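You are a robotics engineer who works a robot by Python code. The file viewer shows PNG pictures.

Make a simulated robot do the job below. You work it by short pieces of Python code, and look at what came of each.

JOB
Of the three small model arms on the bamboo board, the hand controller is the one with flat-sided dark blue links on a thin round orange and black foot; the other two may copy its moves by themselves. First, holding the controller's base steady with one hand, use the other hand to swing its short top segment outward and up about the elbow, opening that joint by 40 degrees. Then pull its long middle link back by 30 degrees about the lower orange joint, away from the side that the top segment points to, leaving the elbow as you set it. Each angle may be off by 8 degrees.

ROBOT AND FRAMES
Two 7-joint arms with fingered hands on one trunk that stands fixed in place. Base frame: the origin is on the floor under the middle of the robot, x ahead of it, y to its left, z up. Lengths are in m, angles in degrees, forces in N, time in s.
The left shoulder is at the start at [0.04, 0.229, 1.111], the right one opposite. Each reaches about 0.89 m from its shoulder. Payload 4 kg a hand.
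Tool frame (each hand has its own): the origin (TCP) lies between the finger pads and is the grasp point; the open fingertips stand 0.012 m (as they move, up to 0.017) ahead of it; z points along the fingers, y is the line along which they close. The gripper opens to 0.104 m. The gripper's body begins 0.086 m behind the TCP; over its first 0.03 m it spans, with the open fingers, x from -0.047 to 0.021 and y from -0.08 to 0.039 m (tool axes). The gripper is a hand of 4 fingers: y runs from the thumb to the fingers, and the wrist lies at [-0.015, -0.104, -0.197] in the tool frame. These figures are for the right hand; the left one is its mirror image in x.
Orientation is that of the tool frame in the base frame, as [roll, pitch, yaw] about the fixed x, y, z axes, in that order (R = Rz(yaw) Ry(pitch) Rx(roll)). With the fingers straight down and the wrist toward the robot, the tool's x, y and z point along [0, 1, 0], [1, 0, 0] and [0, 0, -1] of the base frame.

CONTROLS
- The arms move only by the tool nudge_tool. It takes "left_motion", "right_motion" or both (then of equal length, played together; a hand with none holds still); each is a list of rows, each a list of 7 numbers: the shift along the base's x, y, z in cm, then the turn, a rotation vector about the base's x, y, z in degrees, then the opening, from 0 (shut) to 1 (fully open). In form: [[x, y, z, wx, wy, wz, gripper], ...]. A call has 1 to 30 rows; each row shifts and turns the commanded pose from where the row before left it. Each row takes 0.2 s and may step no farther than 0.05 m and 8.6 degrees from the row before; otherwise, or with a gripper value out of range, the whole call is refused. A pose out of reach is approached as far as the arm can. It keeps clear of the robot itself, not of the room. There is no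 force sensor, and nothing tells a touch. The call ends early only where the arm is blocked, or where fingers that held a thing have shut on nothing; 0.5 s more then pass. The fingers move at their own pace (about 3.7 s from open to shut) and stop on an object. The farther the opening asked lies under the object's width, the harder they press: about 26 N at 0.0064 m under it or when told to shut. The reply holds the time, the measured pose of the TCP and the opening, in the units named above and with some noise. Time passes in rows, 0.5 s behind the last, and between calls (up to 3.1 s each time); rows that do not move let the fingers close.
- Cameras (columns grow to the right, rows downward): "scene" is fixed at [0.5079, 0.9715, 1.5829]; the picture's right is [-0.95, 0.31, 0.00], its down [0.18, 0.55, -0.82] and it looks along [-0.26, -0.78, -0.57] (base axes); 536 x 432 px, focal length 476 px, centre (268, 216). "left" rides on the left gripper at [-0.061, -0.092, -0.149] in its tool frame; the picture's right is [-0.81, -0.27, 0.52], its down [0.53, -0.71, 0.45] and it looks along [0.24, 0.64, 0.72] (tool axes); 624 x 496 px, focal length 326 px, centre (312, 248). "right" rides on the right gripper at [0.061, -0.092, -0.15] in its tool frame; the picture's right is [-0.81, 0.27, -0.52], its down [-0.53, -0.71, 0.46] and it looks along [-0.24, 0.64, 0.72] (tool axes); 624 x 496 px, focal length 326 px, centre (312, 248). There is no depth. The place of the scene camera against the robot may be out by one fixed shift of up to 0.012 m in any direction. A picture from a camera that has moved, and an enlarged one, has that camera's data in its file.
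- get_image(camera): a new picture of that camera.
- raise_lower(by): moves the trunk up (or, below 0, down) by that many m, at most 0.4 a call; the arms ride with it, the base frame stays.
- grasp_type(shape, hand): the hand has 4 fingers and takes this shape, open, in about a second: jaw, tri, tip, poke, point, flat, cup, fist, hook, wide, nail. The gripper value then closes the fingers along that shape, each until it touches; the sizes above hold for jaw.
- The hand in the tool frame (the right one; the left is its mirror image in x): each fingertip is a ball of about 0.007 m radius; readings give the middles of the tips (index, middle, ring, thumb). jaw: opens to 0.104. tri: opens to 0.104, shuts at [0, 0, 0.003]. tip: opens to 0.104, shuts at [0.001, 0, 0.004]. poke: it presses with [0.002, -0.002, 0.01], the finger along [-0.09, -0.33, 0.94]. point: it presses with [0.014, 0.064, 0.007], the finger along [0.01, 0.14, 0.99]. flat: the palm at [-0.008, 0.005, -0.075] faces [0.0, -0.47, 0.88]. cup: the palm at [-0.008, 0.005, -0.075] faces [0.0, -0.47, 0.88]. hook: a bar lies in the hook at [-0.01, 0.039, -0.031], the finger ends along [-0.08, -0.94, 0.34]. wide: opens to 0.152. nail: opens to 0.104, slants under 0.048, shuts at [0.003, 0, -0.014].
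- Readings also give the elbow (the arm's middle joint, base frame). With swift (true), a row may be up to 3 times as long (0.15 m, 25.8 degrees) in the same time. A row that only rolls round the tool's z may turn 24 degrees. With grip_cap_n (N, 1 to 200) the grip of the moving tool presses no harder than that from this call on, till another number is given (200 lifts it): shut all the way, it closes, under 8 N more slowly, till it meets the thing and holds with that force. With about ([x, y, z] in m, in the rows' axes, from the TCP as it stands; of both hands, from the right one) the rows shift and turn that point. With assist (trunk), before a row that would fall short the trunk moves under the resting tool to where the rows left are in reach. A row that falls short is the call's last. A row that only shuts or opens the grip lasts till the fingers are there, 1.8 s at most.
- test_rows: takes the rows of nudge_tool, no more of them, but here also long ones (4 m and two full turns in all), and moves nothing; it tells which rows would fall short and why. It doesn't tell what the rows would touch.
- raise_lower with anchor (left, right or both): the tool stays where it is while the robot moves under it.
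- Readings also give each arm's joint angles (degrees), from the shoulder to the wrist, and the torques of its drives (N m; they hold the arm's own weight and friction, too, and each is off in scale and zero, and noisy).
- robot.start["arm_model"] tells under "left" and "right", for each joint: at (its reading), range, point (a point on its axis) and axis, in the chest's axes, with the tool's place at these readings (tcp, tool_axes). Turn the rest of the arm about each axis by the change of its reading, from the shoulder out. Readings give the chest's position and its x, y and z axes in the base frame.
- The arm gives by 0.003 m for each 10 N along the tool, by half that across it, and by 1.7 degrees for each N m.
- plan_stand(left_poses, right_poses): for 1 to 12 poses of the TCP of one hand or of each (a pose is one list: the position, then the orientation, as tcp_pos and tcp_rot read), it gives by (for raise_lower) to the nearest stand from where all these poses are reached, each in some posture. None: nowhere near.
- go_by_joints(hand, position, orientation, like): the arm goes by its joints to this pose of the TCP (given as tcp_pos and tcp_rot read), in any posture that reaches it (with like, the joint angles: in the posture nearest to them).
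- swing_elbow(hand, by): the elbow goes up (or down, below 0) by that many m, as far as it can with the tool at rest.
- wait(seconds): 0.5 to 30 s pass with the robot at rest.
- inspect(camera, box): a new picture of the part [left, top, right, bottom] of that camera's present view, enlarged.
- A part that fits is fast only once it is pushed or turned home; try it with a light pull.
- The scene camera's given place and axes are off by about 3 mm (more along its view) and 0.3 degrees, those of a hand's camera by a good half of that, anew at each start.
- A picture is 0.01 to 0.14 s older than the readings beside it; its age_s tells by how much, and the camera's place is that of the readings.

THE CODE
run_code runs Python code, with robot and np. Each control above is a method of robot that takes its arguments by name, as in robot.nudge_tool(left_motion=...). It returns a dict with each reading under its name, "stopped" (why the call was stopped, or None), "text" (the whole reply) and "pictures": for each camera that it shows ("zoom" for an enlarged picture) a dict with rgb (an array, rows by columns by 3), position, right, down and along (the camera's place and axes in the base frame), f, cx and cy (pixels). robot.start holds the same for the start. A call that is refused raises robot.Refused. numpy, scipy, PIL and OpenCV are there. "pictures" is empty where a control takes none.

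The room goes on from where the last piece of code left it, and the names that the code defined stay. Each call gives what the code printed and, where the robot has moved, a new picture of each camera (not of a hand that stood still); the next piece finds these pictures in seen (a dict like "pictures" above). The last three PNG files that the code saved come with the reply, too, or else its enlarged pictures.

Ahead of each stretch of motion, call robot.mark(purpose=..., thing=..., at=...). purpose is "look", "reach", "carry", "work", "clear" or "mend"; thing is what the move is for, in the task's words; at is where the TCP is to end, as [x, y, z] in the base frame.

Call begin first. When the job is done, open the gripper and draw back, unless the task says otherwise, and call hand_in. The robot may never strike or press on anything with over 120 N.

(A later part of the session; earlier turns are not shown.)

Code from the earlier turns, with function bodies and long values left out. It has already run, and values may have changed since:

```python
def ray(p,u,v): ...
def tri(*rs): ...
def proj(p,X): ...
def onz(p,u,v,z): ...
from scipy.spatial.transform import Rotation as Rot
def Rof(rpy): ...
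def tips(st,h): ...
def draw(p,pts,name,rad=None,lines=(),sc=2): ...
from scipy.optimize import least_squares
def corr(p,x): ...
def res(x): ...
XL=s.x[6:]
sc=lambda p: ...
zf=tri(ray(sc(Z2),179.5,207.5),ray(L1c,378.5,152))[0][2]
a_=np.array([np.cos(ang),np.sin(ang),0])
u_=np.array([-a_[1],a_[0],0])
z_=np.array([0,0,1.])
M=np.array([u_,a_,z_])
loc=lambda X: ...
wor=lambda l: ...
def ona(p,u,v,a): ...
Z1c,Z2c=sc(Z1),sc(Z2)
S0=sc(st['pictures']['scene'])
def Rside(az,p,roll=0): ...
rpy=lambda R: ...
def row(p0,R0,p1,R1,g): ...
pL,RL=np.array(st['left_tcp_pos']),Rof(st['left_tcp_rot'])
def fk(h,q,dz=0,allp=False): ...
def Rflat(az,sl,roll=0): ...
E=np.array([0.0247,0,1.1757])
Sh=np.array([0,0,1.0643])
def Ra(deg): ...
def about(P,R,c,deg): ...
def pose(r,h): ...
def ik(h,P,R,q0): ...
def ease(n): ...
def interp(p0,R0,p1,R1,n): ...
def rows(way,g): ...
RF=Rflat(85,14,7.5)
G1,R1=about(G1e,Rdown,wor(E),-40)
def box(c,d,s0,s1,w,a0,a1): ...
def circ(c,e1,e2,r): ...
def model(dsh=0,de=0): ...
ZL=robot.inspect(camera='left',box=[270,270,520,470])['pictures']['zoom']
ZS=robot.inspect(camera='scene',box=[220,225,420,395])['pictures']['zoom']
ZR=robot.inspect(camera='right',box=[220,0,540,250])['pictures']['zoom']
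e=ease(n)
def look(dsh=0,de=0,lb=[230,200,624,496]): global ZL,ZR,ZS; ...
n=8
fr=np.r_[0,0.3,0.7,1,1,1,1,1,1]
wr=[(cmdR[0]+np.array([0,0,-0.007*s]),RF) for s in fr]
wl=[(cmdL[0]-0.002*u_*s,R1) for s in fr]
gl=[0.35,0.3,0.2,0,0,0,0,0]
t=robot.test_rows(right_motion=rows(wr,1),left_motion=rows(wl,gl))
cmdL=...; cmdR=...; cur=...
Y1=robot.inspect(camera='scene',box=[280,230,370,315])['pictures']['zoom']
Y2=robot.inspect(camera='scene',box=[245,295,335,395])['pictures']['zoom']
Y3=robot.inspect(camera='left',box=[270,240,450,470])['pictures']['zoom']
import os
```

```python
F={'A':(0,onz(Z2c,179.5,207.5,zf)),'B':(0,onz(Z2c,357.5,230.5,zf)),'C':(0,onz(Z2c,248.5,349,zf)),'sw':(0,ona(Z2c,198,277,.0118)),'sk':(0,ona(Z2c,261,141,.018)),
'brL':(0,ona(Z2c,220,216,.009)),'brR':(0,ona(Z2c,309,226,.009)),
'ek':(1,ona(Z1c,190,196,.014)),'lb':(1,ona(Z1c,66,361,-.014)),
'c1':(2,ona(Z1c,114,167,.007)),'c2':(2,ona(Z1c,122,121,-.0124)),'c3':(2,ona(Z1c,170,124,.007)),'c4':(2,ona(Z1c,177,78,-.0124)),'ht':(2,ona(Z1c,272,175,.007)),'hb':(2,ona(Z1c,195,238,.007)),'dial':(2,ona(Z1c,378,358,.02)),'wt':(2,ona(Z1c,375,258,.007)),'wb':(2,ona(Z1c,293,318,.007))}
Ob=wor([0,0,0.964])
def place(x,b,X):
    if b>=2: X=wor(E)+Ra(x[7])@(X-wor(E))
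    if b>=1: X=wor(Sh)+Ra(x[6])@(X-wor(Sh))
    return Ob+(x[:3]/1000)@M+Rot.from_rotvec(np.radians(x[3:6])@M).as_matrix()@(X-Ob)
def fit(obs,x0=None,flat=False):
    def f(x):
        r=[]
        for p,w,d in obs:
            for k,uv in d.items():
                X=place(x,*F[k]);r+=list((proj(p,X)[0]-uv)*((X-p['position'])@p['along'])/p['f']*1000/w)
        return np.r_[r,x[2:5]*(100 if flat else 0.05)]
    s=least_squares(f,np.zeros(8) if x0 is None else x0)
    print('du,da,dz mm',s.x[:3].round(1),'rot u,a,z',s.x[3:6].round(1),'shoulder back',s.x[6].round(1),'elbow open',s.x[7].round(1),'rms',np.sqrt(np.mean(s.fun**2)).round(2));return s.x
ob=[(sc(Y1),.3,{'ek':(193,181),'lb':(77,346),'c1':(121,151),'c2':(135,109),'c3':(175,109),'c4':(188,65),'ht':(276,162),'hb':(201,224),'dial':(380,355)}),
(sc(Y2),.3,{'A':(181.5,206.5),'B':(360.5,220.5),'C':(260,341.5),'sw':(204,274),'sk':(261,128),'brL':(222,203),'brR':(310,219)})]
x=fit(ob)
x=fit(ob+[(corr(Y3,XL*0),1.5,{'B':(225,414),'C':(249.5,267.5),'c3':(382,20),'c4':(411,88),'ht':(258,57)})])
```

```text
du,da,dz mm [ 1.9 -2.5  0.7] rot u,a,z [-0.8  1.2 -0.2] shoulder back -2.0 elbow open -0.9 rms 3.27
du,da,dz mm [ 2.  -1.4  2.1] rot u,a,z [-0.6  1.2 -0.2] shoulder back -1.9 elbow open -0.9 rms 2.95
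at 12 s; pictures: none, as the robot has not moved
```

```python
for k in('A','B','C','sw'): F[k]=(-1,F[k][1])
def place(x,b,X):
    if b>=2: X=wor(E)+Ra(x[7])@(X-wor(E))
    if b>=1: X=wor(Sh)+Ra(x[6])@(X-wor(Sh))
    if b>=0: X=Ob+Rot.from_euler('z',x[8],degrees=True).as_matrix()@(X-Ob)
    return Ob+(x[:3]/1000)@M+Rot.from_rotvec(np.radians(x[3:6])@M).as_matrix()@(X-Ob)
def fit(obs,x0=None,flat=False):
    def f(x):
        r=[]
        for p,w,d in obs:
            for k,uv in d.items():
                X=place(x,*F[k]);r+=list((proj(p,X)[0]-uv)*((X-p['position'])@p['along'])/p['f']*1000/w)
        return np.r_[r,x[2:5]*(100 if flat else 0.05)]
    s=least_squares(f,np.zeros(9) if x0 is None else x0)
    print('du,da,dz mm',s.x[:3].round(1),'rot u,a,z',s.x[3:6].round(1),'shoulder back',s.x[6].round(1),'elbow open',s.x[7].round(1),'swivel',s.x[8].round(1),'rms',np.sqrt(np.mean(s.fun**2)).round(2));return s.x
x=fit(ob)
x=fit(ob+[(corr(Y3,XL*0),1.5,{'B':(225,414),'C':(249.5,267.5),'c3':(382,20),'c4':(411,88),'ht':(258,57)})])
print(loc(place(x,1,wor(E))),loc(place(x,2,G1)),loc(G1))
def model2(x):
    L=model();bs=[1]*6+[2]*6+[-1,-1,-1,1,0,1,2]
    return [[place(x,b,np.array(X)) for X in l] for b,l in zip(bs,L)]
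draw(Y3,tips(cur,'left'),'m1.png',0.007,model2(x));draw(seen['right'],tips(cur,'right'),'m2.png',0.007,model2(x))
```

```text
du,da,dz mm [ 1.6 -2.3  0.5] rot u,a,z [-1.4  0.5  3.1] shoulder back -1.0 elbow open 1.9 swivel -8.5 rms 0.76
du,da,dz mm [ 1.8 -1.1  2.1] rot u,a,z [-1.3  0.5  3.1] shoulder back -1.0 elbow open 1.9 swivel -8.5 rms 0.83
[ 0.0263 -0.0034  1.1776] [ 0.0563 -0.0031  1.1589] [ 0.0541 -0.003   1.1563]
at 12 s; pictures: m1.png, m2.png
```

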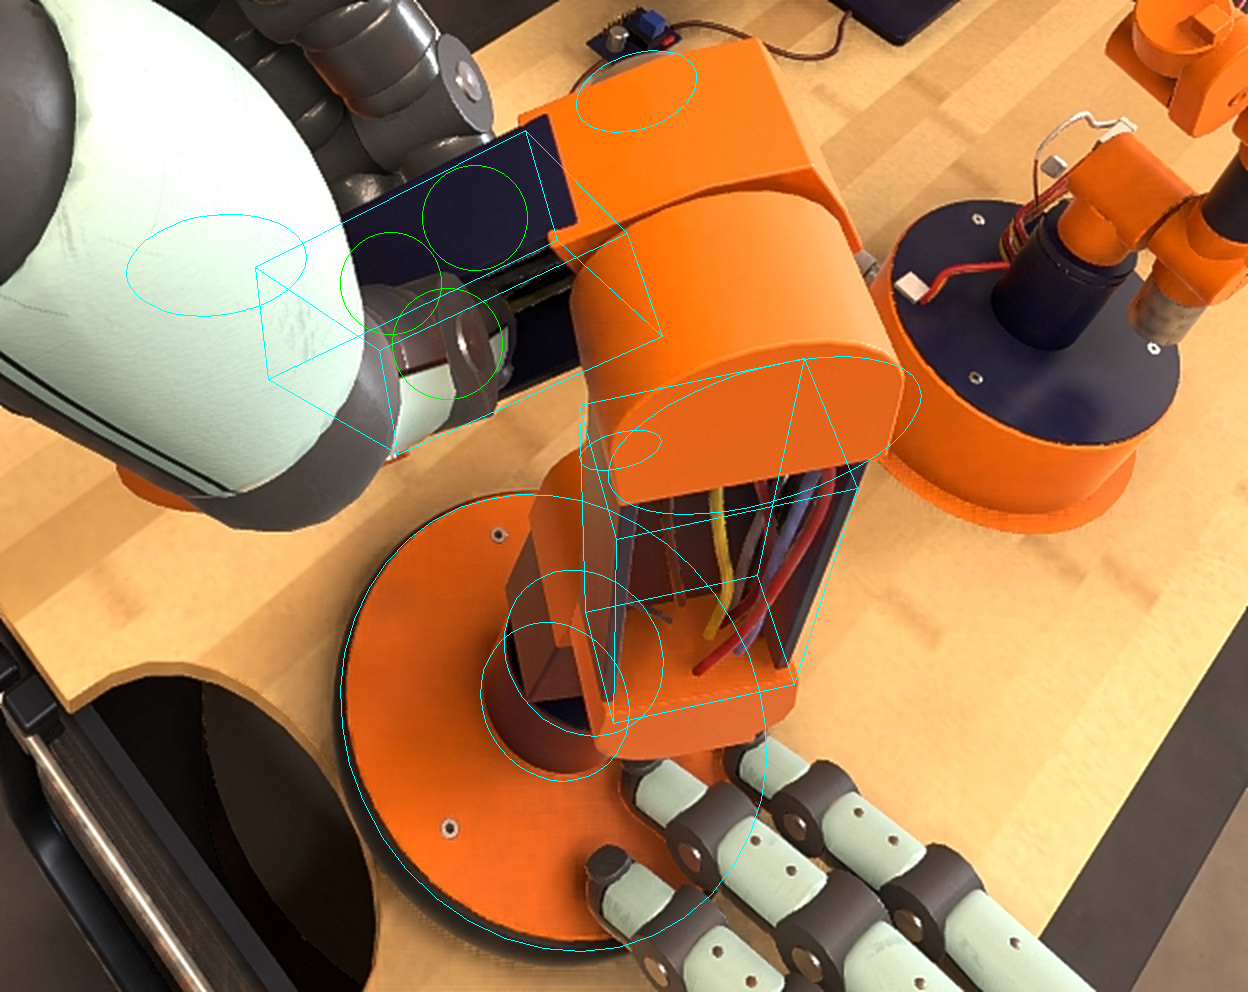

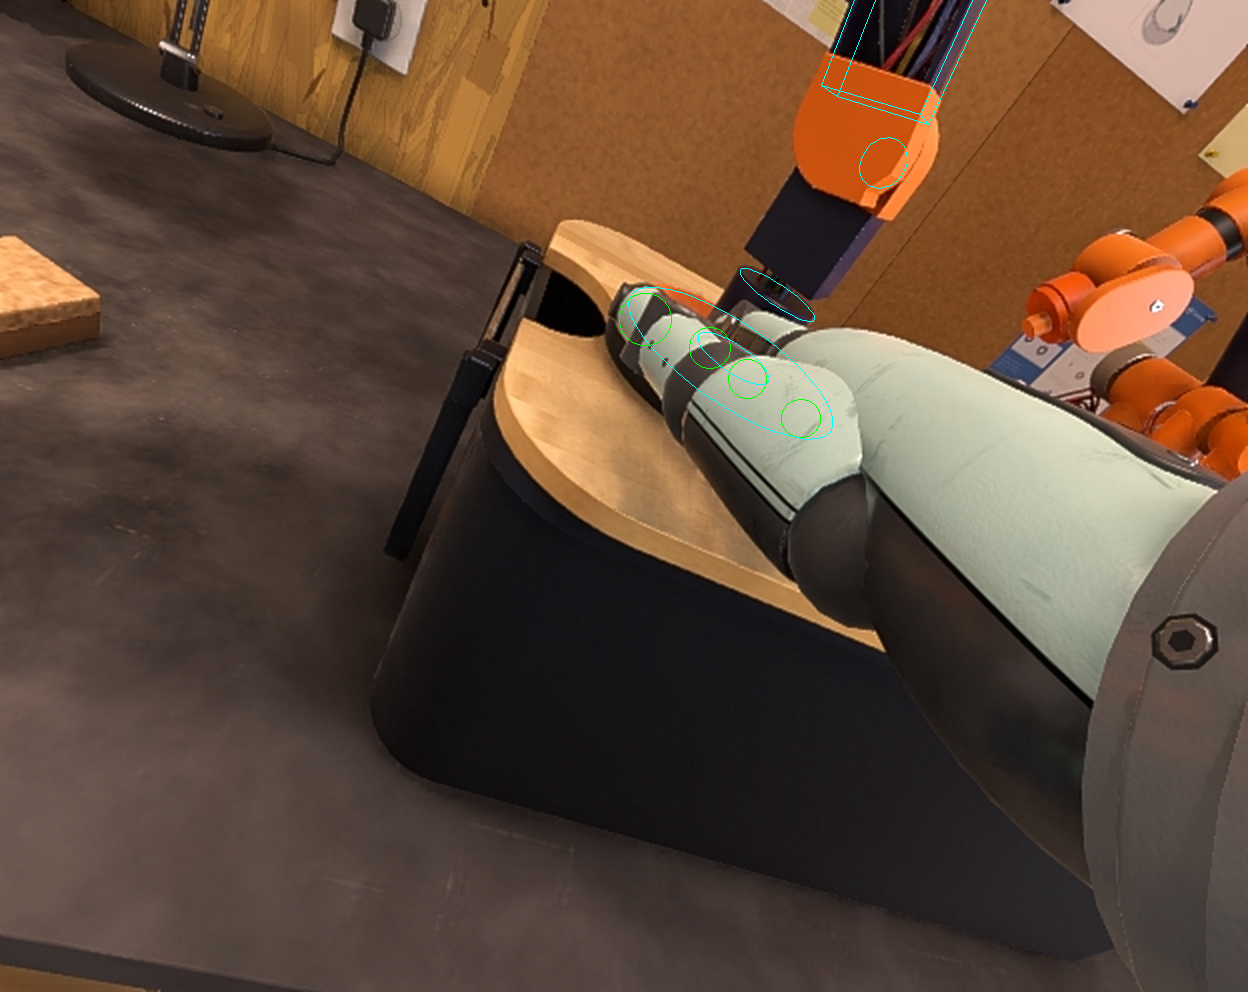

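```python
def Tof(x,b):
    p=place(x,b,np.zeros(3));return np.array([place(x,b,e)-p for e in np.eye(3)]).T,p
def carry(P,R,x0,x1,b):
    R0,p0=Tof(x0,b);R1_,p1=Tof(x1,b);D=R1_@R0.T;return D@(P-p0)+p1,D@R
x0=np.array([1.7,-1.7,1.2,-1.35,0.5,3.1,-1.0,1.9,-8.5])
Pm,Rm=pose(cur,'left');off=np.array([-0.0007,0.001,0])
def xs(e):
    k=min(1,(e-1.9)/10);s=(e-1.9)/38.1
    return np.array([1.7,-1.7,1.2*(1-k)-0.5*k,-1.35*(1-k),0.5*(1-k),3.1,-1.0*(1-s),e,-8.5*(1-s)])
es=1.9+(22-1.9)*ease(8)
wl=[cmdL]+[(lambda P,R:(P-off,R))(*carry(Pm,Rm,x0,xs(e),2)) for e in es[1:]]
print(np.array(rows(wl,0)))
robot.mark(purpose='work',thing="controller's short top segment",at=[float(v) for v in carry(Pm,Rm,x0,xs(40),2)[0]])
cur=robot.nudge_tool(left_motion=rows(wl,0));print(cur['text']);cmdL=wl[-1];print(cmdL[0],rpy(cmdL[1]))
def zooms(b1=[280,215,380,305]):
    global Y1,Y2
    Y1=sc(robot.inspect(camera='scene',box=b1)['pictures']['zoom'])
    Y2=sc(robot.inspect(camera='scene',box=[245,295,335,395])['pictures']['zoom'])
zooms()
```

```text
[[-0.0268  0.0338 -0.081   1.4811  1.2894  1.1423  0.    ]
 [-0.0784  0.11    0.0675  0.975   2.0988  0.5733  0.    ]
 [-0.0884  0.128   0.0848  1.1418  2.5322  0.6689  0.    ]
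 [-0.0888  0.1317  0.0976  1.2118  2.7642  0.7027  0.    ]
 [-0.0962 -0.0221  0.1713  1.616   2.742   0.6917  0.    ]
 [-0.0818 -0.0263  0.1625  1.4637  2.551   0.6392  0.    ]
 [-0.0628 -0.0262  0.1385  1.2012  2.144   0.5342  0.    ]
 [-0.0412 -0.0207  0.099   0.8347  1.5181  0.3766  0.    ]]
time_s: 13.7
left_tcp_pos: [0.277, 0.5445, 1.1644]
left_tcp_rot: [177.0, 19.7, 156.5]
left_opening: 0.0119
left_shape: tri
left_fingertips: [[-0.0079, 0.0099, 0.0027], [0.0099, 0.0101, 0.0033], [0.0251, -0.0044, -0.0648], [0.0, -0.0048, -0.0003]]
left_joint angles: [79.0, 121.5, -35.5, 127.2, 87.3, -94.4, 80.3]
left_joint torques: [-1.82, 2.93, 5.02, -4.68, -0.32, 0.26, 0.23]
left_elbow: [-0.1167, 0.5332, 1.1693]
right_tcp_pos: [0.3012, 0.3985, 0.9388]
right_tcp_rot: [163.4, -7.0, 174.2]
right_opening: 0.0957
right_shape: flat
right_fingertips: [[0.0106, 0.0966, -0.0254], [-0.0108, 0.1066, -0.0195], [-0.0335, 0.0968, -0.0238], [0.0396, 0.0571, -0.0462]]
right_joint angles: [91.6, -21.7, -93.3, 81.8, -108.7, 35.1, -146.3]
right_joint torques: [11.61, 1.97, 1.92, -0.68, 0.56, 2.21, 0.32]
right_elbow: [0.3486, -0.0696, 1.1196]
left joints allow a turn about the tool's z of: [150.0, -130.0]
trunk travel left (down, up): [-0.316, 0.191]
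chest position: [0.0137, 0.0001, 1.1114]
chest axes: [[0.9999, 0.0, -0.0125], [0.0, 1.0, 0.0005], [0.0125, -0.0005, 0.9999]]
[0.2778 0.5451 1.1637] [np.float64(178.2762410140984), np.float64(19.80253310384709), np.float64(156.75143127132588)]
at 14 s; pictures: scene, left, 075_zoom.png, 076_zoom.png
```

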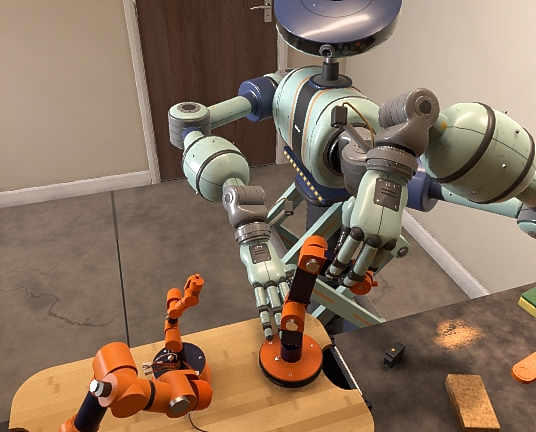

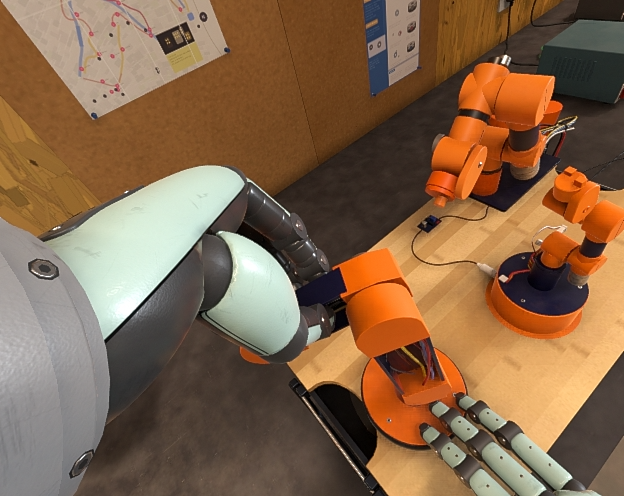

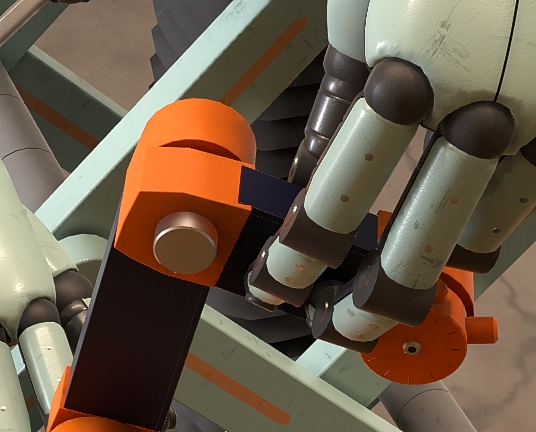

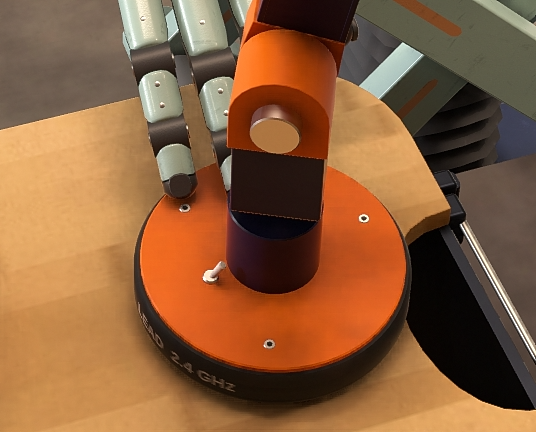

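```python
ob=[(Y1,.3,{'ek':(184,250),'lb':(63,408),'c1':(114,246),'c3':(140,193),'c4':(147,147),'ht':(252,207),'hb':(214,287),'dial':(412,348)}),
(Y2,.3,{'A':(184.5,208.5),'B':(363.5,218.5),'C':(269,344),'sw':(210.5,277),'sk':(274,136),'brL':(231,211),'brR':(320,221)})]
x=fit(ob);x=fit(ob,flat=True)
Y3=robot.inspect(camera='left',box=[280,240,490,470])['pictures']['zoom']
draw(Y3,tips(cur,'left'),'m1.png',0.007,model2(x))
Y4=robot.inspect(camera='right',box=[250,20,480,220])['pictures']['zoom']
draw(Y4,tips(cur,'right'),'m2.png',0.007,model2(x))
```

```text
du,da,dz mm [ 3.4 -2.6  0.5] rot u,a,z [0.1 0.  5.1] shoulder back 0.2 elbow open 21.0 swivel -3.8 rms 0.72
du,da,dz mm [ 3.4 -2.9 -0. ] rot u,a,z [0.  0.  5.1] shoulder back 0.3 elbow open 21.2 swivel -4.0 rms 0.73
at 14 s; pictures: m1.png, m2.png
```

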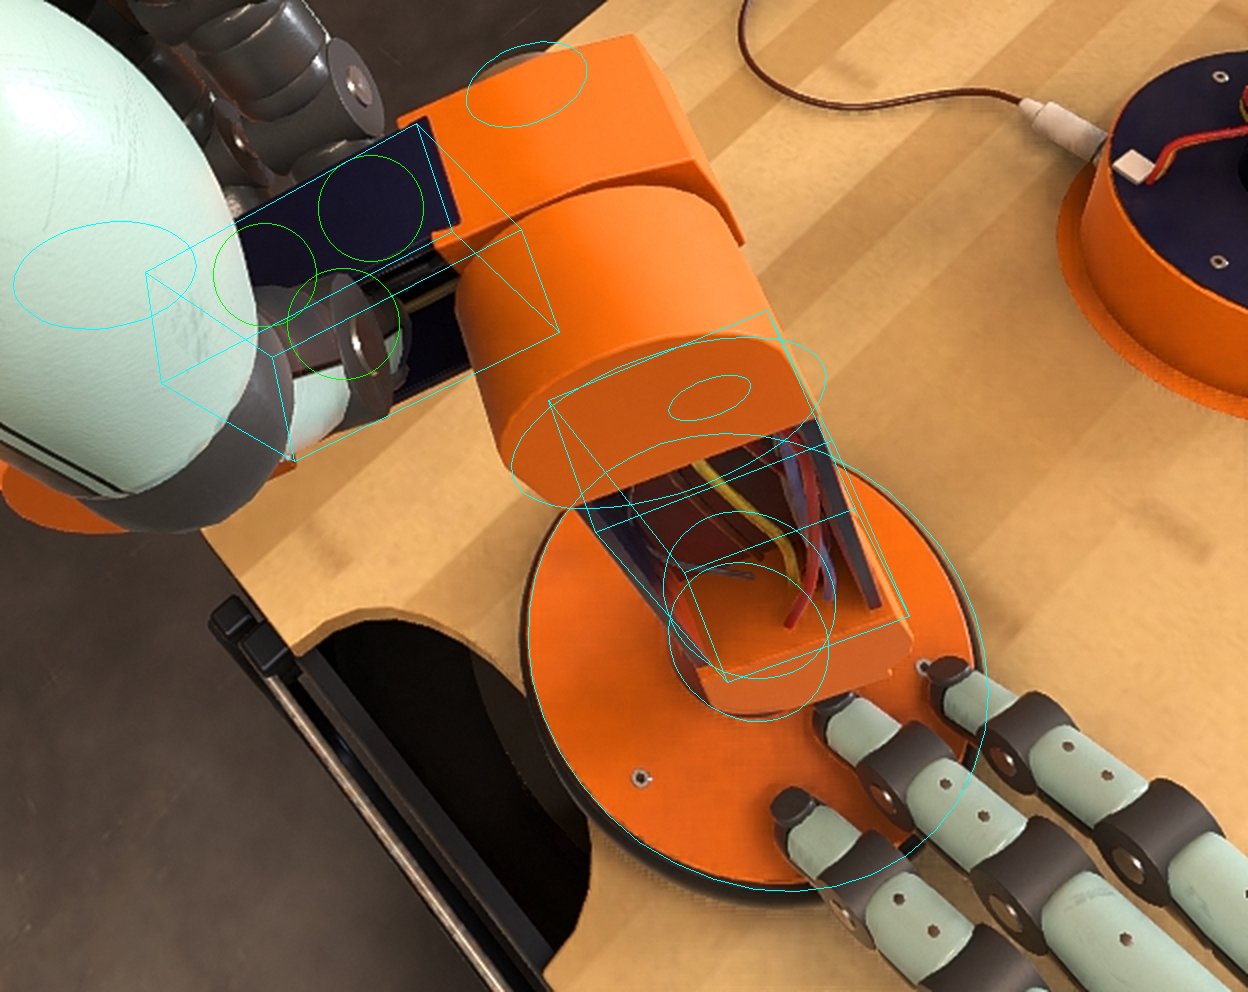

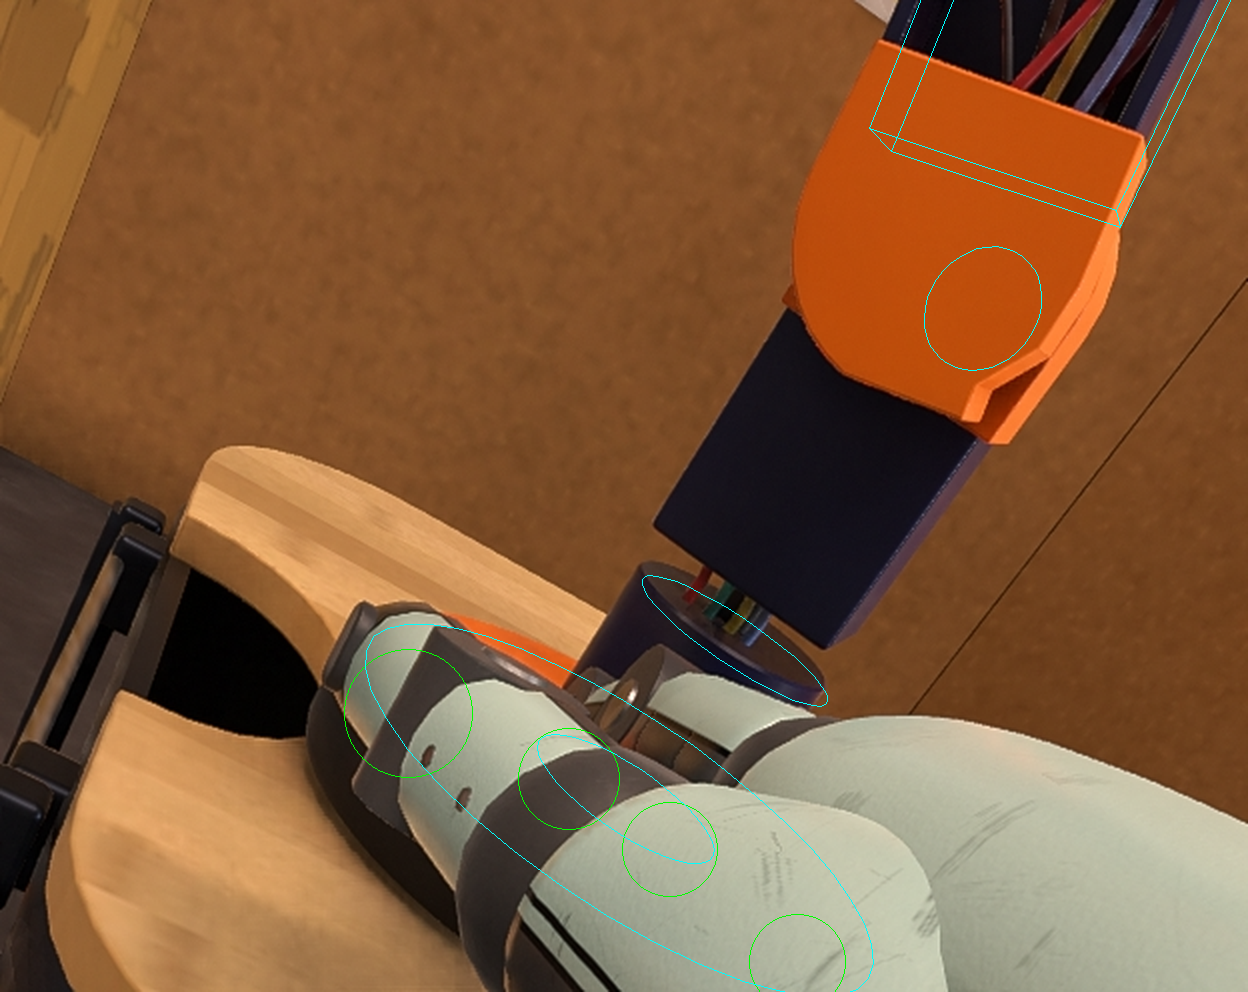

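```python
x0=np.array([3.4,-2.7,0.2,0,0,5.1,0.2,21.1,-3.9]);x1=np.array([3.2,-2.7,-0.6,0,0,5.1,0,40.3,-1.0])
wl=[carry(*cmdL,x0,x0+(x1-x0)*s,2) for s in ease(8)]
robot.mark(purpose='work',thing="controller's short top segment",at=[float(v) for v in wl[-1][0]])
cur=robot.nudge_tool(left_motion=rows(wl,0));print(cur['text']);cmdL=wl[-1];print(cmdL[0],rpy(cmdL[1]))
zooms([280,210,390,305])
```

```text
time_s: 15.8
left_tcp_pos: [0.2738, 0.542, 1.1742]
left_tcp_rot: [176.4, 0.6, 159.5]
left_opening: 0.0114
left_shape: tri
left_fingertips: [[-0.0075, 0.0087, 0.0008], [0.0077, 0.0086, 0.0013], [0.0251, -0.0044, -0.0648], [-0.0008, -0.006, 0.0006]]
left_joint angles: [48.8, 127.6, -16.7, 123.2, 90.9, -98.1, 78.5]
left_joint torques: [-0.29, 8.04, 5.22, -5.95, -0.81, -0.02, 0.17]
left_elbow: [-0.0925, 0.5084, 1.2682]
right_tcp_pos: [0.3013, 0.398, 0.9385]
right_tcp_rot: [163.6, -6.9, 174.1]
right_opening: 0.0957
right_shape: flat
right_fingertips: [[0.0106, 0.0966, -0.0254], [-0.0116, 0.1066, -0.0199], [-0.033, 0.0987, -0.0242], [0.0396, 0.0571, -0.0462]]
right_joint angles: [92.0, -21.8, -93.2, 81.8, -108.5, 35.4, -146.0]
right_joint torques: [11.73, 1.56, 2.36, -0.47, 0.61, 1.78, 0.29]
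right_elbow: [0.3489, -0.0735, 1.12]
left joints allow a turn about the tool's z of: [130.0, -110.0]
trunk travel left (down, up): [-0.316, 0.191]
chest position: [0.0143, -0.0009, 1.109]
chest axes: [[0.9999, 0.0, -0.0126], [0.0, 1.0, 0.0008], [0.0126, -0.0008, 0.9999]]
[0.2743 0.5436 1.1735] [np.float64(177.21807521810294), np.float64(0.8307879986587582), np.float64(159.45929370783725)]
at 16 s; pictures: scene, left, 081_zoom.png, 082_zoom.png
```

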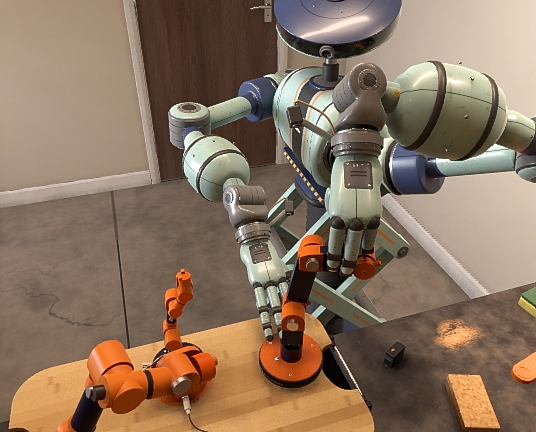

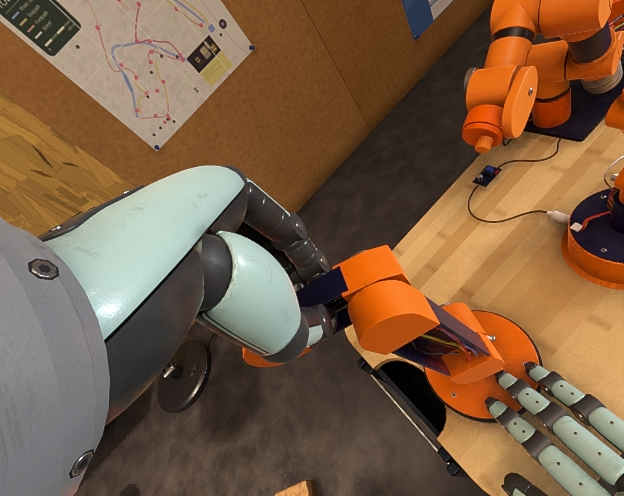

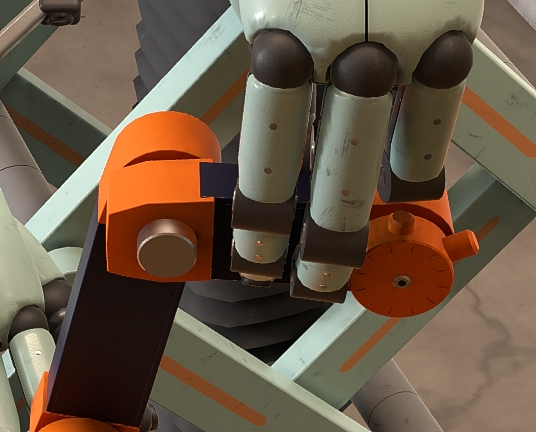

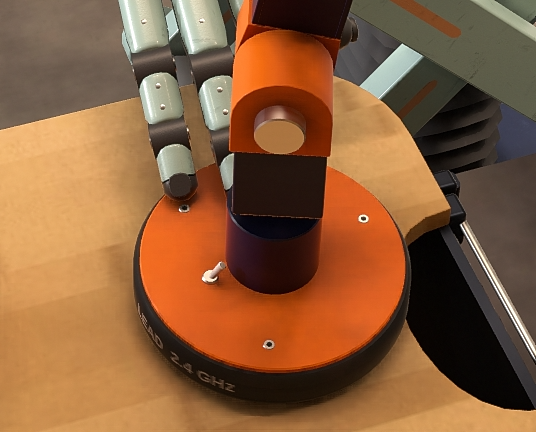

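```python
ob=[(Y1,.3,{'ek':(166.5,256),'lb':(47,411),'c1':(107,271),'c3':(108,216),'c4':(111,172),'ht':(213,198),'hb':(211,281),'dial':(401.5,282)}),
(Y2,.3,{'A':(184,208.5),'B':(363.5,218.5),'C':(268.5,344.5),'sw':(210,277),'sk':(279.5,137),'brL':(233,214),'brR':(323,218)})]
x=fit(ob);x=fit(ob,flat=True);xa=x.copy()
def linkgrasp(x,p,s=0.07,tw=0):
    R=Ra(-12.5+tw)@Rside(62.3,p,180);P=wor(Sh)+Ra(-12.5)@(z_*s)-0.023*a_-0.003*R[:,2]
    return carry(P,R,np.zeros(9),x,1)
for p in(30,38,45,55):
  for tw in (0,):
    G2,R2=linkgrasp(xa,p,tw=tw);xb=xa.copy();xb[6]=30;xh=xa.copy();xh[6]=15
    way=[cmdL,(cmdL[0]+[0,0,0.045],cmdL[1]),(G2-0.1*R2[:,2],R2),(G2,R2),carry(G2,R2,xa,xh,1),carry(G2,R2,xa,xb,1)]
    way.append((way[-1][0]-0.1*way[-1][1][:,2],way[-1][1]))
    t=robot.test_rows(left_motion=rows(way,0.55));print(p,tw,t['text'].split('\n')[0])
    q=np.array(cur['left_joint angles'])
    for P,R in way[1:]:
        q,e=ik('left',P,R,q);print('   ',q,e,fk('left',q,allp=True)[2][[3,5]].ravel())
print(fk('right',cur['right_joint angles'],allp=True)[2])
```

```text
du,da,dz mm [ 3.2 -3.   0. ] rot u,a,z [ 0.3 -0.2  5.1] shoulder back 1.3 elbow open 38.6 swivel 0.8 rms 0.9
du,da,dz mm [ 3.4 -2.6 -0. ] rot u,a,z [ 0. -0.  5.] shoulder back 0.9 elbow open 39.1 swivel 0.3 rms 1.04
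30 0 left hand would fall short: row 2, 3, 4, 5, 6 (row 2: joint 2, 7 at its end (1 is at the shoulder); short by 0.043 m and 37.0 degrees; the last pose is in reach with the trunk moved by -0.25 m; with assist the robot looks for a place from which the rows are in reach)
    [  43.  130.   -9.  116.   95. -100.   74.] 0.0 [-0.0862  0.496   1.2917  0.2012  0.4408  1.4134]
    [ 33. 147.   4. 138. 115. -99. 172.] 30.55 [-0.0921  0.4149  1.3717  0.1964  0.2846  1.3555]
    [ 22. 147. -12. 130. 107. -88. 172.] 23.91 [-0.0389  0.4219  1.3878  0.2655  0.3697  1.3164]
    [  9. 147.  -2. 128. 103. -98. 172.] 23.07 [0.0254 0.4175 1.4015 0.3124 0.3326 1.2971]
    [  -5.  147.    6.  126.   98. -110.  172.] 21.22 [0.096  0.414  1.3989 0.3561 0.3024 1.2562]
    [   3.  147.   23.  133.  108. -115.  172.] 23.03 [0.053  0.4067 1.4084 0.2898 0.2192 1.3123]
38 0 left hand would fall short: row 2, 3, 4, 5, 6 (row 2: joint 2, 7 at its end (1 is at the shoulder); short by 0.033 m and 31.0 degrees; the last pose is in reach with the trunk moved by -0.25 m; with assist the robot looks for a place from which the rows are in reach)
    [  43.  130.   -9.  116.   95. -100.   74.] 0.0 [-0.0862  0.496   1.2917  0.2012  0.4408  1.4134]
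    [  30.  147.    4.  132.  118. -103.  172.] 24.48 [-0.0783  0.4149  1.3783  0.216   0.2973  1.3768]
    [ 20. 147. -11. 127. 110. -90. 172.] 19.45 [-0.0292  0.4215  1.3907  0.2772  0.3745  1.3245]
    [   7.  147.   -2.  124.  107. -100.  172.] 19.55 [0.0355 0.4175 1.4019 0.3279 0.3433 1.3046]
    [  -7.  147.    7.  122.  102. -112.  172.] 18.22 [0.1059 0.4136 1.3971 0.3732 0.3075 1.2636]
    [   3.  147.   21.  127.  110. -115.  172.] 21.77 [0.0534 0.4075 1.4079 0.3098 0.2361 1.335 ]
45 0 left hand would fall short: row 2, 3, 4, 5, 6 (row 2: joint 2, 7 at its end (1 is at the shoulder); short by 0.025 m and 24.0 degrees; the last pose is in reach with the trunk moved by -0.25 m; with assist the robot looks for a place from which the rows are in reach)
    [  43.  130.   -9.  116.   95. -100.   74.] 0.0 [-0.0862  0.496   1.2917  0.2012  0.4408  1.4134]
    [  27.  147.    3.  127.  120. -106.  172.] 19.1 [-0.0641  0.4153  1.3839  0.236   0.3132  1.3895]
    [ 18. 147. -11. 125. 113. -91. 172.] 15.74 [-0.0195  0.4215  1.393   0.2874  0.3806  1.3248]
    [   5.  147.   -2.  121.  110. -101.  172.] 16.16 [0.0456 0.4175 1.4019 0.3409 0.3516 1.3073]
    [  -8.  147.    7.  118.  106. -113.  172.] 15.23 [0.1109 0.4136 1.3959 0.3872 0.3175 1.2739]
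    [   3.  147.   20.  123.  112. -115.  172.] 20.04 [0.0536 0.408  1.4076 0.3211 0.2476 1.3511]
55 0 left hand would fall short: row 2, 3, 4, 5, 6 (row 2: joint 2, 7 at its end (1 is at the shoulder); short by 0.014 m and 15.0 degrees; the last pose is in reach with the trunk moved by -0.15 m; with assist the robot looks for a place from which the rows are in reach)
    [  43.  130.   -9.  116.   95. -100.   74.] 0.0 [-0.0862  0.496   1.2917  0.2012  0.4408  1.4134]
    [  24.  147.    2.  120.  122. -109.  172.] 11.3 [-0.0495  0.4158  1.3888  0.2564  0.3357  1.4103]
    [ 16. 147. -11. 121. 117. -93. 172.] 10.36 [-0.0096  0.4215  1.3949  0.3001  0.3929  1.3336]
    [   3.  147.   -2.  117.  114. -103.  172.] 10.87 [0.0557 0.4175 1.4015 0.3554 0.3629 1.314 ]
    [ -11.  147.    6.  113.  111. -115.  172.] 10.45 [0.1256 0.414  1.3915 0.4088 0.3355 1.2725]
    [   2.  147.   18.  116.  115. -115.  172.] 16.65 [0.0591 0.4088 1.4068 0.3428 0.2714 1.3735]
[[ 0.0405 -0.1578  1.1119]
 [ 0.0405 -0.2287  1.1119]
 [ 0.1364 -0.1903  1.1153]
 [ 0.3489 -0.0726  1.121 ]
 [ 0.355   0.0325  1.1159]
 [ 0.3052  0.2407  1.1022]
 [ 0.3063  0.285   1.0697]]
at 16 s; pictures: scene
```

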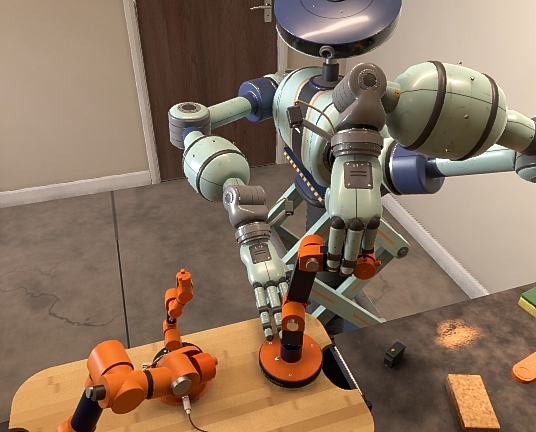

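```python
def linkgrasp(x,p,s=0.108,tw=0,a=-0.0245):
    R=Ra(-12.5+tw)@Rside(62.3,p,0);P=wor(Sh)+Ra(-12.5)@(z_*s)+a*a_-0.003*R[:,2]
    return carry(P,R,np.zeros(9),x,1)
for p in(25,35,45,55):
    G2,R2=linkgrasp(xa,p);xb=xa.copy();xb[6]=30;xh=xa.copy();xh[6]=15
    way=[cmdL,(cmdL[0]+[0,0,0.045],cmdL[1]),(G2-0.06*R2[:,2],R2),(G2,R2),carry(G2,R2,xa,xh,1),carry(G2,R2,xa,xb,1)]
    way.append((way[-1][0]-0.08*way[-1][1][:,2],way[-1][1]))
    t=robot.test_rows(left_motion=rows(way,0.55));print(p,t['text'].split('\n')[0])
    q=np.array(cur['left_joint angles'])
    for P,R in way[1:]:
        q,e=ik('left',P,R,q);print('   ',q,e,fk('left',q,allp=True)[2][[3,5]].ravel())
Y3=robot.inspect(camera='left',box=[290,230,550,430])['pictures']['zoom']
draw(Y3,tips(cur,'left'),'m1.png',0.007,model2(xa))
for uv in[(224,97),(229,145),(255,138),(261,122)]:
    o,d=ray(S0,*uv);X=o+d*(0.5109+0.03-o[1])/d[1];print(RL.T@(X-pL))
```

```text
25 left hand would fall short: row 2, 3, 4 (row 2: joint 4 at its end (1 is at the shoulder); short by 0.038 m and 41.0 degrees; another posture of the arm reaches the last pose; with assist the robot looks for a place from which the rows are in reach)
    [  43.  130.   -9.  116.   95. -100.   74.] 0.0 [-0.0862  0.496   1.2917  0.2012  0.4408  1.4134]
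    [ 165.  100.  -87.  144.   88. -111.  -11.] 10.96 [0.0311 0.5737 1.0832 0.0847 0.3763 1.3254]
    [ 170.  112.  -98.  144.   74. -104.  -25.] 6.95 [0.027  0.5598 1.0114 0.1048 0.4176 1.2837]
    [ 160.  101. -100.  144.   69. -106.  -22.] 3.57 [0.0329 0.573  1.0758 0.1522 0.3794 1.2966]
    [ 155.   92. -105.  142.   66. -109.  -23.] 0.0 [0.0548 0.5745 1.1241 0.1984 0.352  1.2984]
    [ 157.   77. -100.  144.   80. -115.   -6.] 0.1 [0.0869 0.5581 1.2079 0.1784 0.2803 1.3299]
35 left hand would fall short: row 2, 3 (row 2: joint 4 at its end (1 is at the shoulder); short by 0.019 m and 21.0 degrees; another posture of the arm reaches the last pose; with assist the robot looks for a place from which the rows are in reach)
    [  43.  130.   -9.  116.   95. -100.   74.] 0.0 [-0.0862  0.496   1.2917  0.2012  0.4408  1.4134]
    [ 149.  101.  -72.  144.   86. -107.   -8.] 3.19 [0.0131 0.5728 1.0845 0.0818 0.3779 1.3248]
    [ 163.  112.  -93.  144.   74. -102.  -19.] 1.6 [0.0124 0.5599 1.0147 0.1058 0.4183 1.2825]
    [ 158.  100.  -98.  141.   72. -106.  -18.] 0.0 [0.033  0.5736 1.0822 0.1576 0.3892 1.3078]
    [ 153.   89. -103.  136.   74. -110.  -18.] 0.0 [0.0626 0.5731 1.1404 0.216  0.3631 1.3217]
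    [ 156.   75. -100.  135.   86. -115.   -5.] 0.0 [0.0933 0.5542 1.2175 0.2055 0.2971 1.365 ]
45 every row is in reach
    [  43.  130.   -9.  116.   95. -100.   74.] 0.0 [-0.0862  0.496   1.2917  0.2012  0.4408  1.4134]
    [ 85. 124. -27. 139.  98. -74.  -8.] 0.0 [-0.1378  0.5224  1.1546  0.0878  0.3998  1.3405]
    [ 89. 127. -43. 139.  90. -64. -12.] 0.0 [-0.15    0.5167  1.1374  0.1095  0.4367  1.301 ]
    [ 69. 117. -25. 135.  90. -78. -11.] 0.0 [-0.0851  0.5419  1.1896  0.1658  0.4091  1.3306]
    [ 37. 122.  -4. 129.  94. -79. -13.] 0.0 [-0.0442  0.5224  1.2746  0.2316  0.3837  1.3467]
    [ 28. 132.  12. 126. 106. -78. -10.] 0.0 [-0.0437  0.4809  1.3336  0.2229  0.3233  1.4012]
55 every row is in reach
    [  43.  130.   -9.  116.   95. -100.   74.] 0.0 [-0.0862  0.496   1.2917  0.2012  0.4408  1.4134]
    [ 85. 120. -26. 130. 105. -79. -10.] 0.0 [-0.1174  0.5341  1.1531  0.0913  0.4358  1.3705]
    [ 89. 124. -42. 133.  99. -69. -15.] 0.0 [-0.135   0.526   1.1375  0.1156  0.4601  1.32  ]
    [ 69. 113. -24. 128.  97. -83. -12.] 0.0 [-0.0647  0.551   1.182   0.1784  0.4367  1.3502]
    [ 34. 121.  -1. 122. 102. -81. -13.] 0.0 [-0.0334  0.5246  1.2757  0.2449  0.4059  1.3703]
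    [ 24. 131.  12. 116. 113. -81. -12.] 0.0 [-0.0263  0.4849  1.3349  0.2497  0.3606  1.429 ]
[ 0.03    0.0293 -0.0817]
[ 0.03    0.027  -0.0307]
[ 0.03   -0.0007 -0.0343]
[ 0.03   -0.0073 -0.051 ]
at 16 s; pictures: scene, m1.png
```

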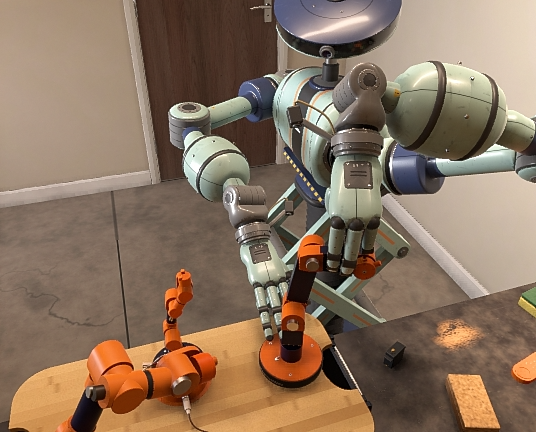

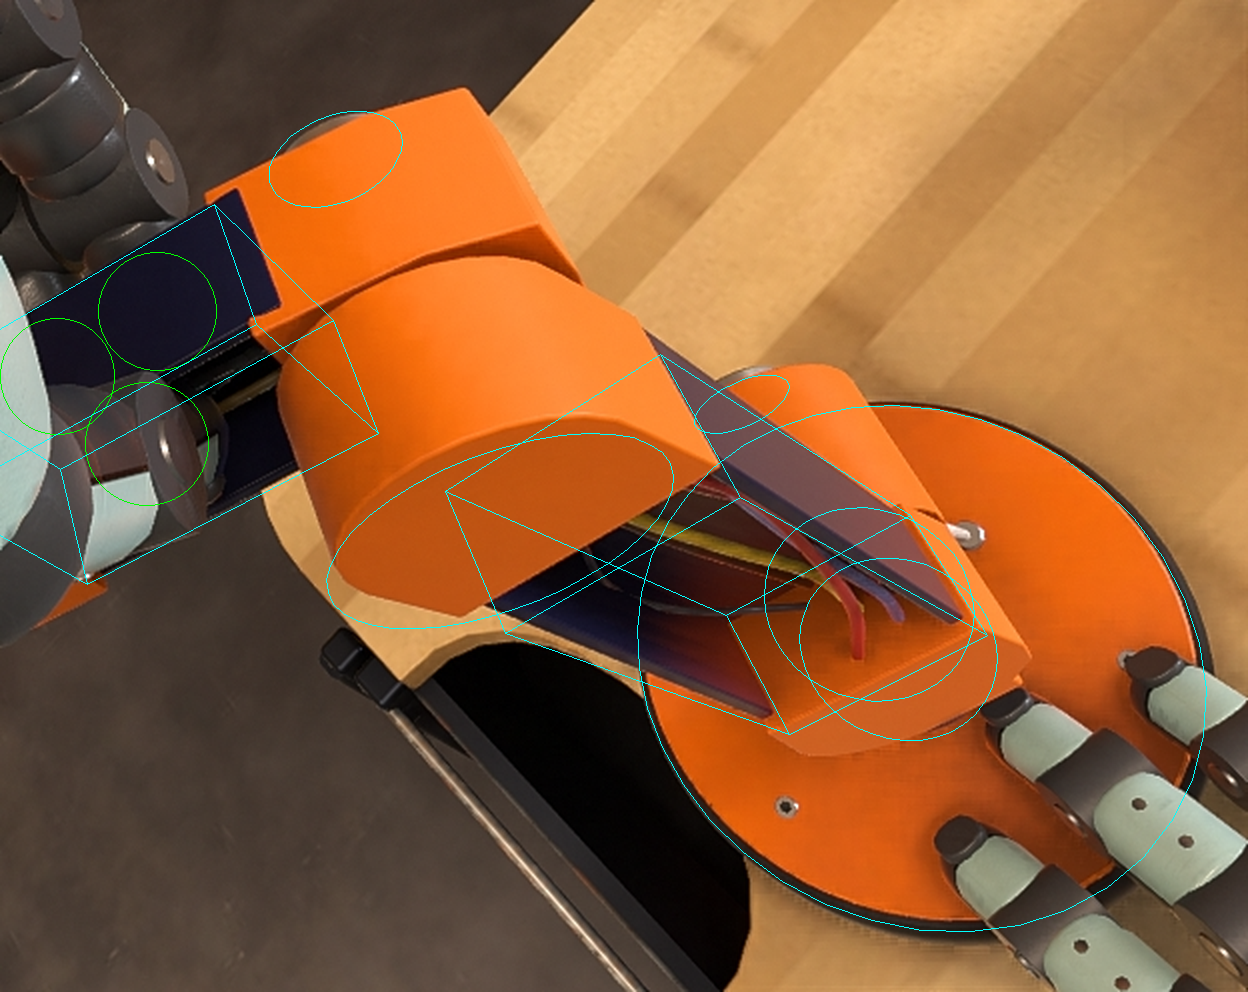

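```python
G2,R2=linkgrasp(xa,46,s=0.106,a=-0.024)
P0,R0=cmdL;P3=G2-0.04*R2[:,2];P1=P0+[0,0,0.075];P2=P3-0.035*R2[:,2]+[0,0,0.01]
n=22;w=Rot.from_matrix(R2@R0.T).as_rotvec();print(np.degrees(np.linalg.norm(w)))
rs=np.r_[np.zeros(4),ease(18)]
wl=[((1-t)**3*P0+3*t*(1-t)**2*P1+3*t*t*(1-t)*P2+t**3*P3,Rot.from_rotvec(w*k).as_matrix()@R0) for t,k in zip(np.linspace(0,1,n+1),rs)]
gl=np.r_[[0.42]*4,np.linspace(0.42,0.58,4),[0.58]*14]
cloud=[]
for b,c,d,s0,s1,a0,a1 in[(2,wor(E),Ra(-40)@u_,-.017,.084,-.013,.007),(2,wor(E),Ra(-40)@u_,.054,.082,.007,.021),(1,wor(Sh),Ra(-12.5)@z_,0,.13,-.034,-.013)]:
    nn=np.cross(d,a_);Rr,pp=Tof(xa,b)
    cloud+=[Rr@(c+d*s+nn*k+a_*a)+pp for s in np.linspace(s0,s1,30) for k in np.linspace(-.016,.016,9) for a in np.linspace(a0,a1,6)]
cloud=np.array(cloud)
def clear(P,R,g):
    h=g*.052+.007
    pts=np.array([[-.0085,h,.004],[.0085,h,.004],[0,-h,.003],[.026,.027,-.031],[.026,0,-.034],[0,-h-.003,-.02],[.01,h+.008,-.02]])@R.T+P
    return np.round((np.linalg.norm(pts[:,None]-cloud[None],axis=2).min(1)-.0075)*1000).astype(int)
cl=np.array([clear(*wl[i+1],gl[i]) for i in range(n)]);print(cl.T)
rr=[[0,0,0,0,0,0,0.42]]+rows(wl,gl)
t=robot.test_rows(left_motion=rr);print(t['text'])
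if 'short' not in t['text'] and cl.min()>=4:
    robot.mark(purpose='clear',thing="controller's short top segment",at=[float(v) for v in P0])
    cur=robot.nudge_tool(left_motion=rr[:1]);print(cur['left_opening'],cur['left_fingertips'])
    if cur['left_opening']>0.038:
        robot.mark(purpose='reach',thing="controller's long middle link",at=[float(v) for v in G2])
        cur=robot.nudge_tool(left_motion=rr[1:]);print(cur['text']);cmdL=wl[-1];print(cmdL[0],rpy(cmdL[1]))
    zooms([280,210,390,305])
```

```text
95.10890831056976
[[16 15 13 13 15 19 22 25 28 30 30 29 28 27 26 25 25 25 26 26 25 24]
 [ 6  6  6  9 15 19 24 28 30 33 35 36 36 34 32 30 28 26 25 23 21 18]
 [ 7  7  8 11 15 20 25 30 33 36 38 40 41 41 41 40 38 35 32 28 24 21]
 [16 24 32 38 45 51 56 60 64 67 69 70 72 71 69 67 64 61 58 55 51 46]
 [17 26 33 40 46 51 55 59 63 66 68 70 72 71 70 69 67 64 61 57 53 48]
 [12 19 25 31 36 41 46 50 54 56 59 60 61 62 61 60 58 56 53 49 44 39]
 [14 20 25 31 37 44 49 53 55 58 60 60 59 57 56 54 52 51 49 47 45 41]]
every row is in reach
left fingertips at the last pose, as now bent (base frame): [[0.287, 0.471, 1.195], [0.29, 0.483, 1.205], [0.254, 0.461, 1.261], [0.275, 0.482, 1.196]]
0.044 [[-0.0092, 0.0295, 0.0042], [0.0089, 0.0277, 0.0041], [0.0245, -0.0072, -0.0551], [0.0004, -0.0301, 0.0027]]
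time_s: 23.2
left_tcp_pos: [0.2799, 0.4779, 1.1997]
left_tcp_rot: [164.0, -42.7, 78.5]
left_opening: 0.059
left_shape: tri
left_fingertips: [[-0.009, 0.037, 0.004], [0.009, 0.0368, 0.0039], [0.0245, -0.0072, -0.0551], [0.0, -0.0376, 0.0023]]
left_joint angles: [88.8, 123.8, -33.0, 138.7, 95.8, -72.5, -9.7]
left_joint torques: [-3.47, 0.55, 3.81, -5.39, -0.41, 0.56, 0.08]
left_elbow: [-0.1356, 0.5198, 1.1395]
right_tcp_pos: [0.3013, 0.398, 0.939]
right_tcp_rot: [163.5, -6.9, 174.0]
right_opening: 0.0957
right_shape: flat
right_fingertips: [[0.0106, 0.0966, -0.0254], [-0.0113, 0.1066, -0.0184], [-0.0338, 0.0975, -0.0242], [0.0396, 0.0571, -0.0462]]
right_joint angles: [92.0, -21.7, -93.2, 82.0, -108.7, 35.3, -145.8]
right_joint torques: [10.96, 0.75, 2.05, -0.99, 0.82, 2.0, 0.18]
right_elbow: [0.3488, -0.0743, 1.1182]
left joints allow a turn about the tool's z of: [190.0, -10.0]
trunk travel left (down, up): [-0.316, 0.191]
chest position: [0.0141, -0.0008, 1.109]
chest axes: [[0.9999, 0.0, -0.0124], [0.0, 1.0, 0.0007], [0.0124, -0.0007, 0.9999]]
[0.2808 0.4805 1.1984] [np.float64(164.1008232297306), np.float64(-42.88091332089628), np.float64(78.52686671080366)]
at 23 s; pictures: scene, left, 098_zoom.png, 099_zoom.png
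```

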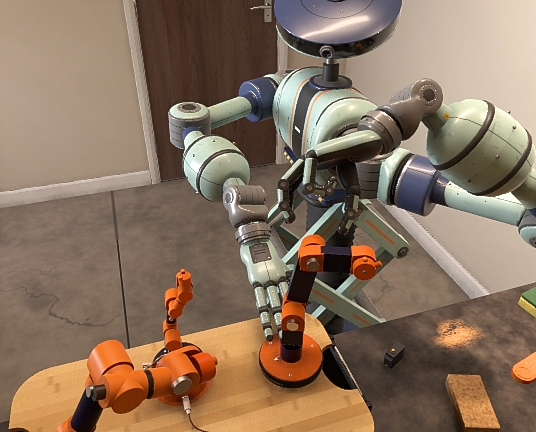

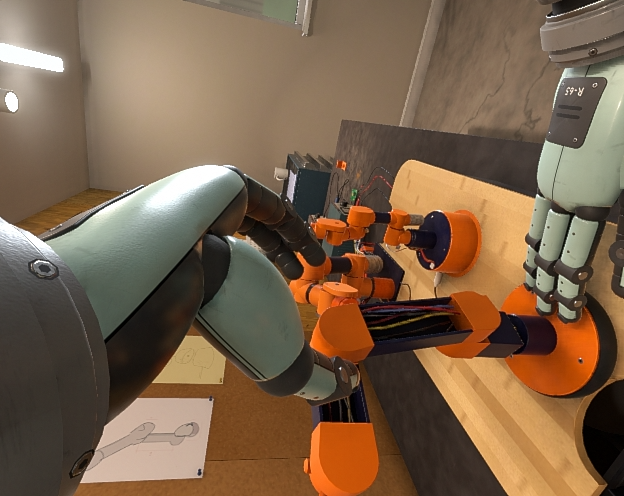

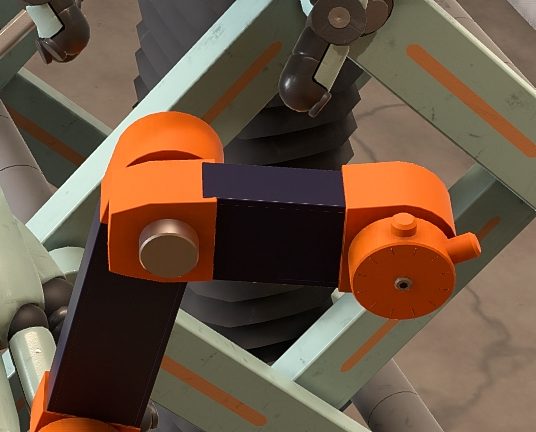

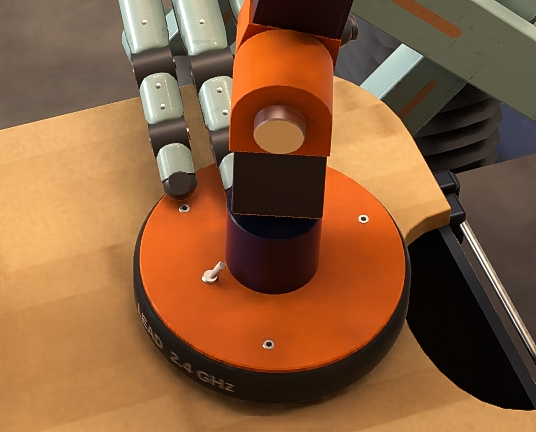

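```python
ob=[(Y1,.3,{'ek':(168,256),'lb':(47,411),'c1':(109,271),'c3':(110,216),'c4':(113,171),'ht':(216,198),'hb':(213,281),'dial':(403,284.5),'wt':(345,209),'wb':(339,291)}),
(Y2,.3,{'A':(184,208.5),'B':(363.5,219),'C':(268.5,344.5),'sw':(210,277),'sk':(279,137),'brL':(233,214),'brR':(322.5,218)})]
x=fit(ob);x=fit(ob,flat=True);xa=x.copy()
Y3=robot.inspect(camera='left',box=[270,220,624,496])['pictures']['zoom']
G2,R2=linkgrasp(xa,46,s=0.106,a=-0.024)
draw(Y3,np.r_[tips(cur,'left'),np.array([[-.0085,.0225,.003],[.0085,.0225,.003],[0,-.0225,.003]])@R2.T+G2],'m1.png',0.007,model2(xa))
Y4=sc(robot.inspect(camera='scene',box=[260,170,400,300])['pictures']['zoom'])
draw(Y4,tips(cur,'left'),'m2.png',0.007,model2(xa))
```

```text
du,da,dz mm [ 3.3 -2.8  0.2] rot u,a,z [ 0.2 -0.1  5. ] shoulder back 0.8 elbow open 38.7 swivel 0.5 rms 1.01
du,da,dz mm [ 3.4 -2.7 -0. ] rot u,a,z [ 0.  -0.   4.9] shoulder back 0.6 elbow open 38.9 swivel 0.2 rms 1.06
at 23 s; pictures: m1.png, m2.png
```

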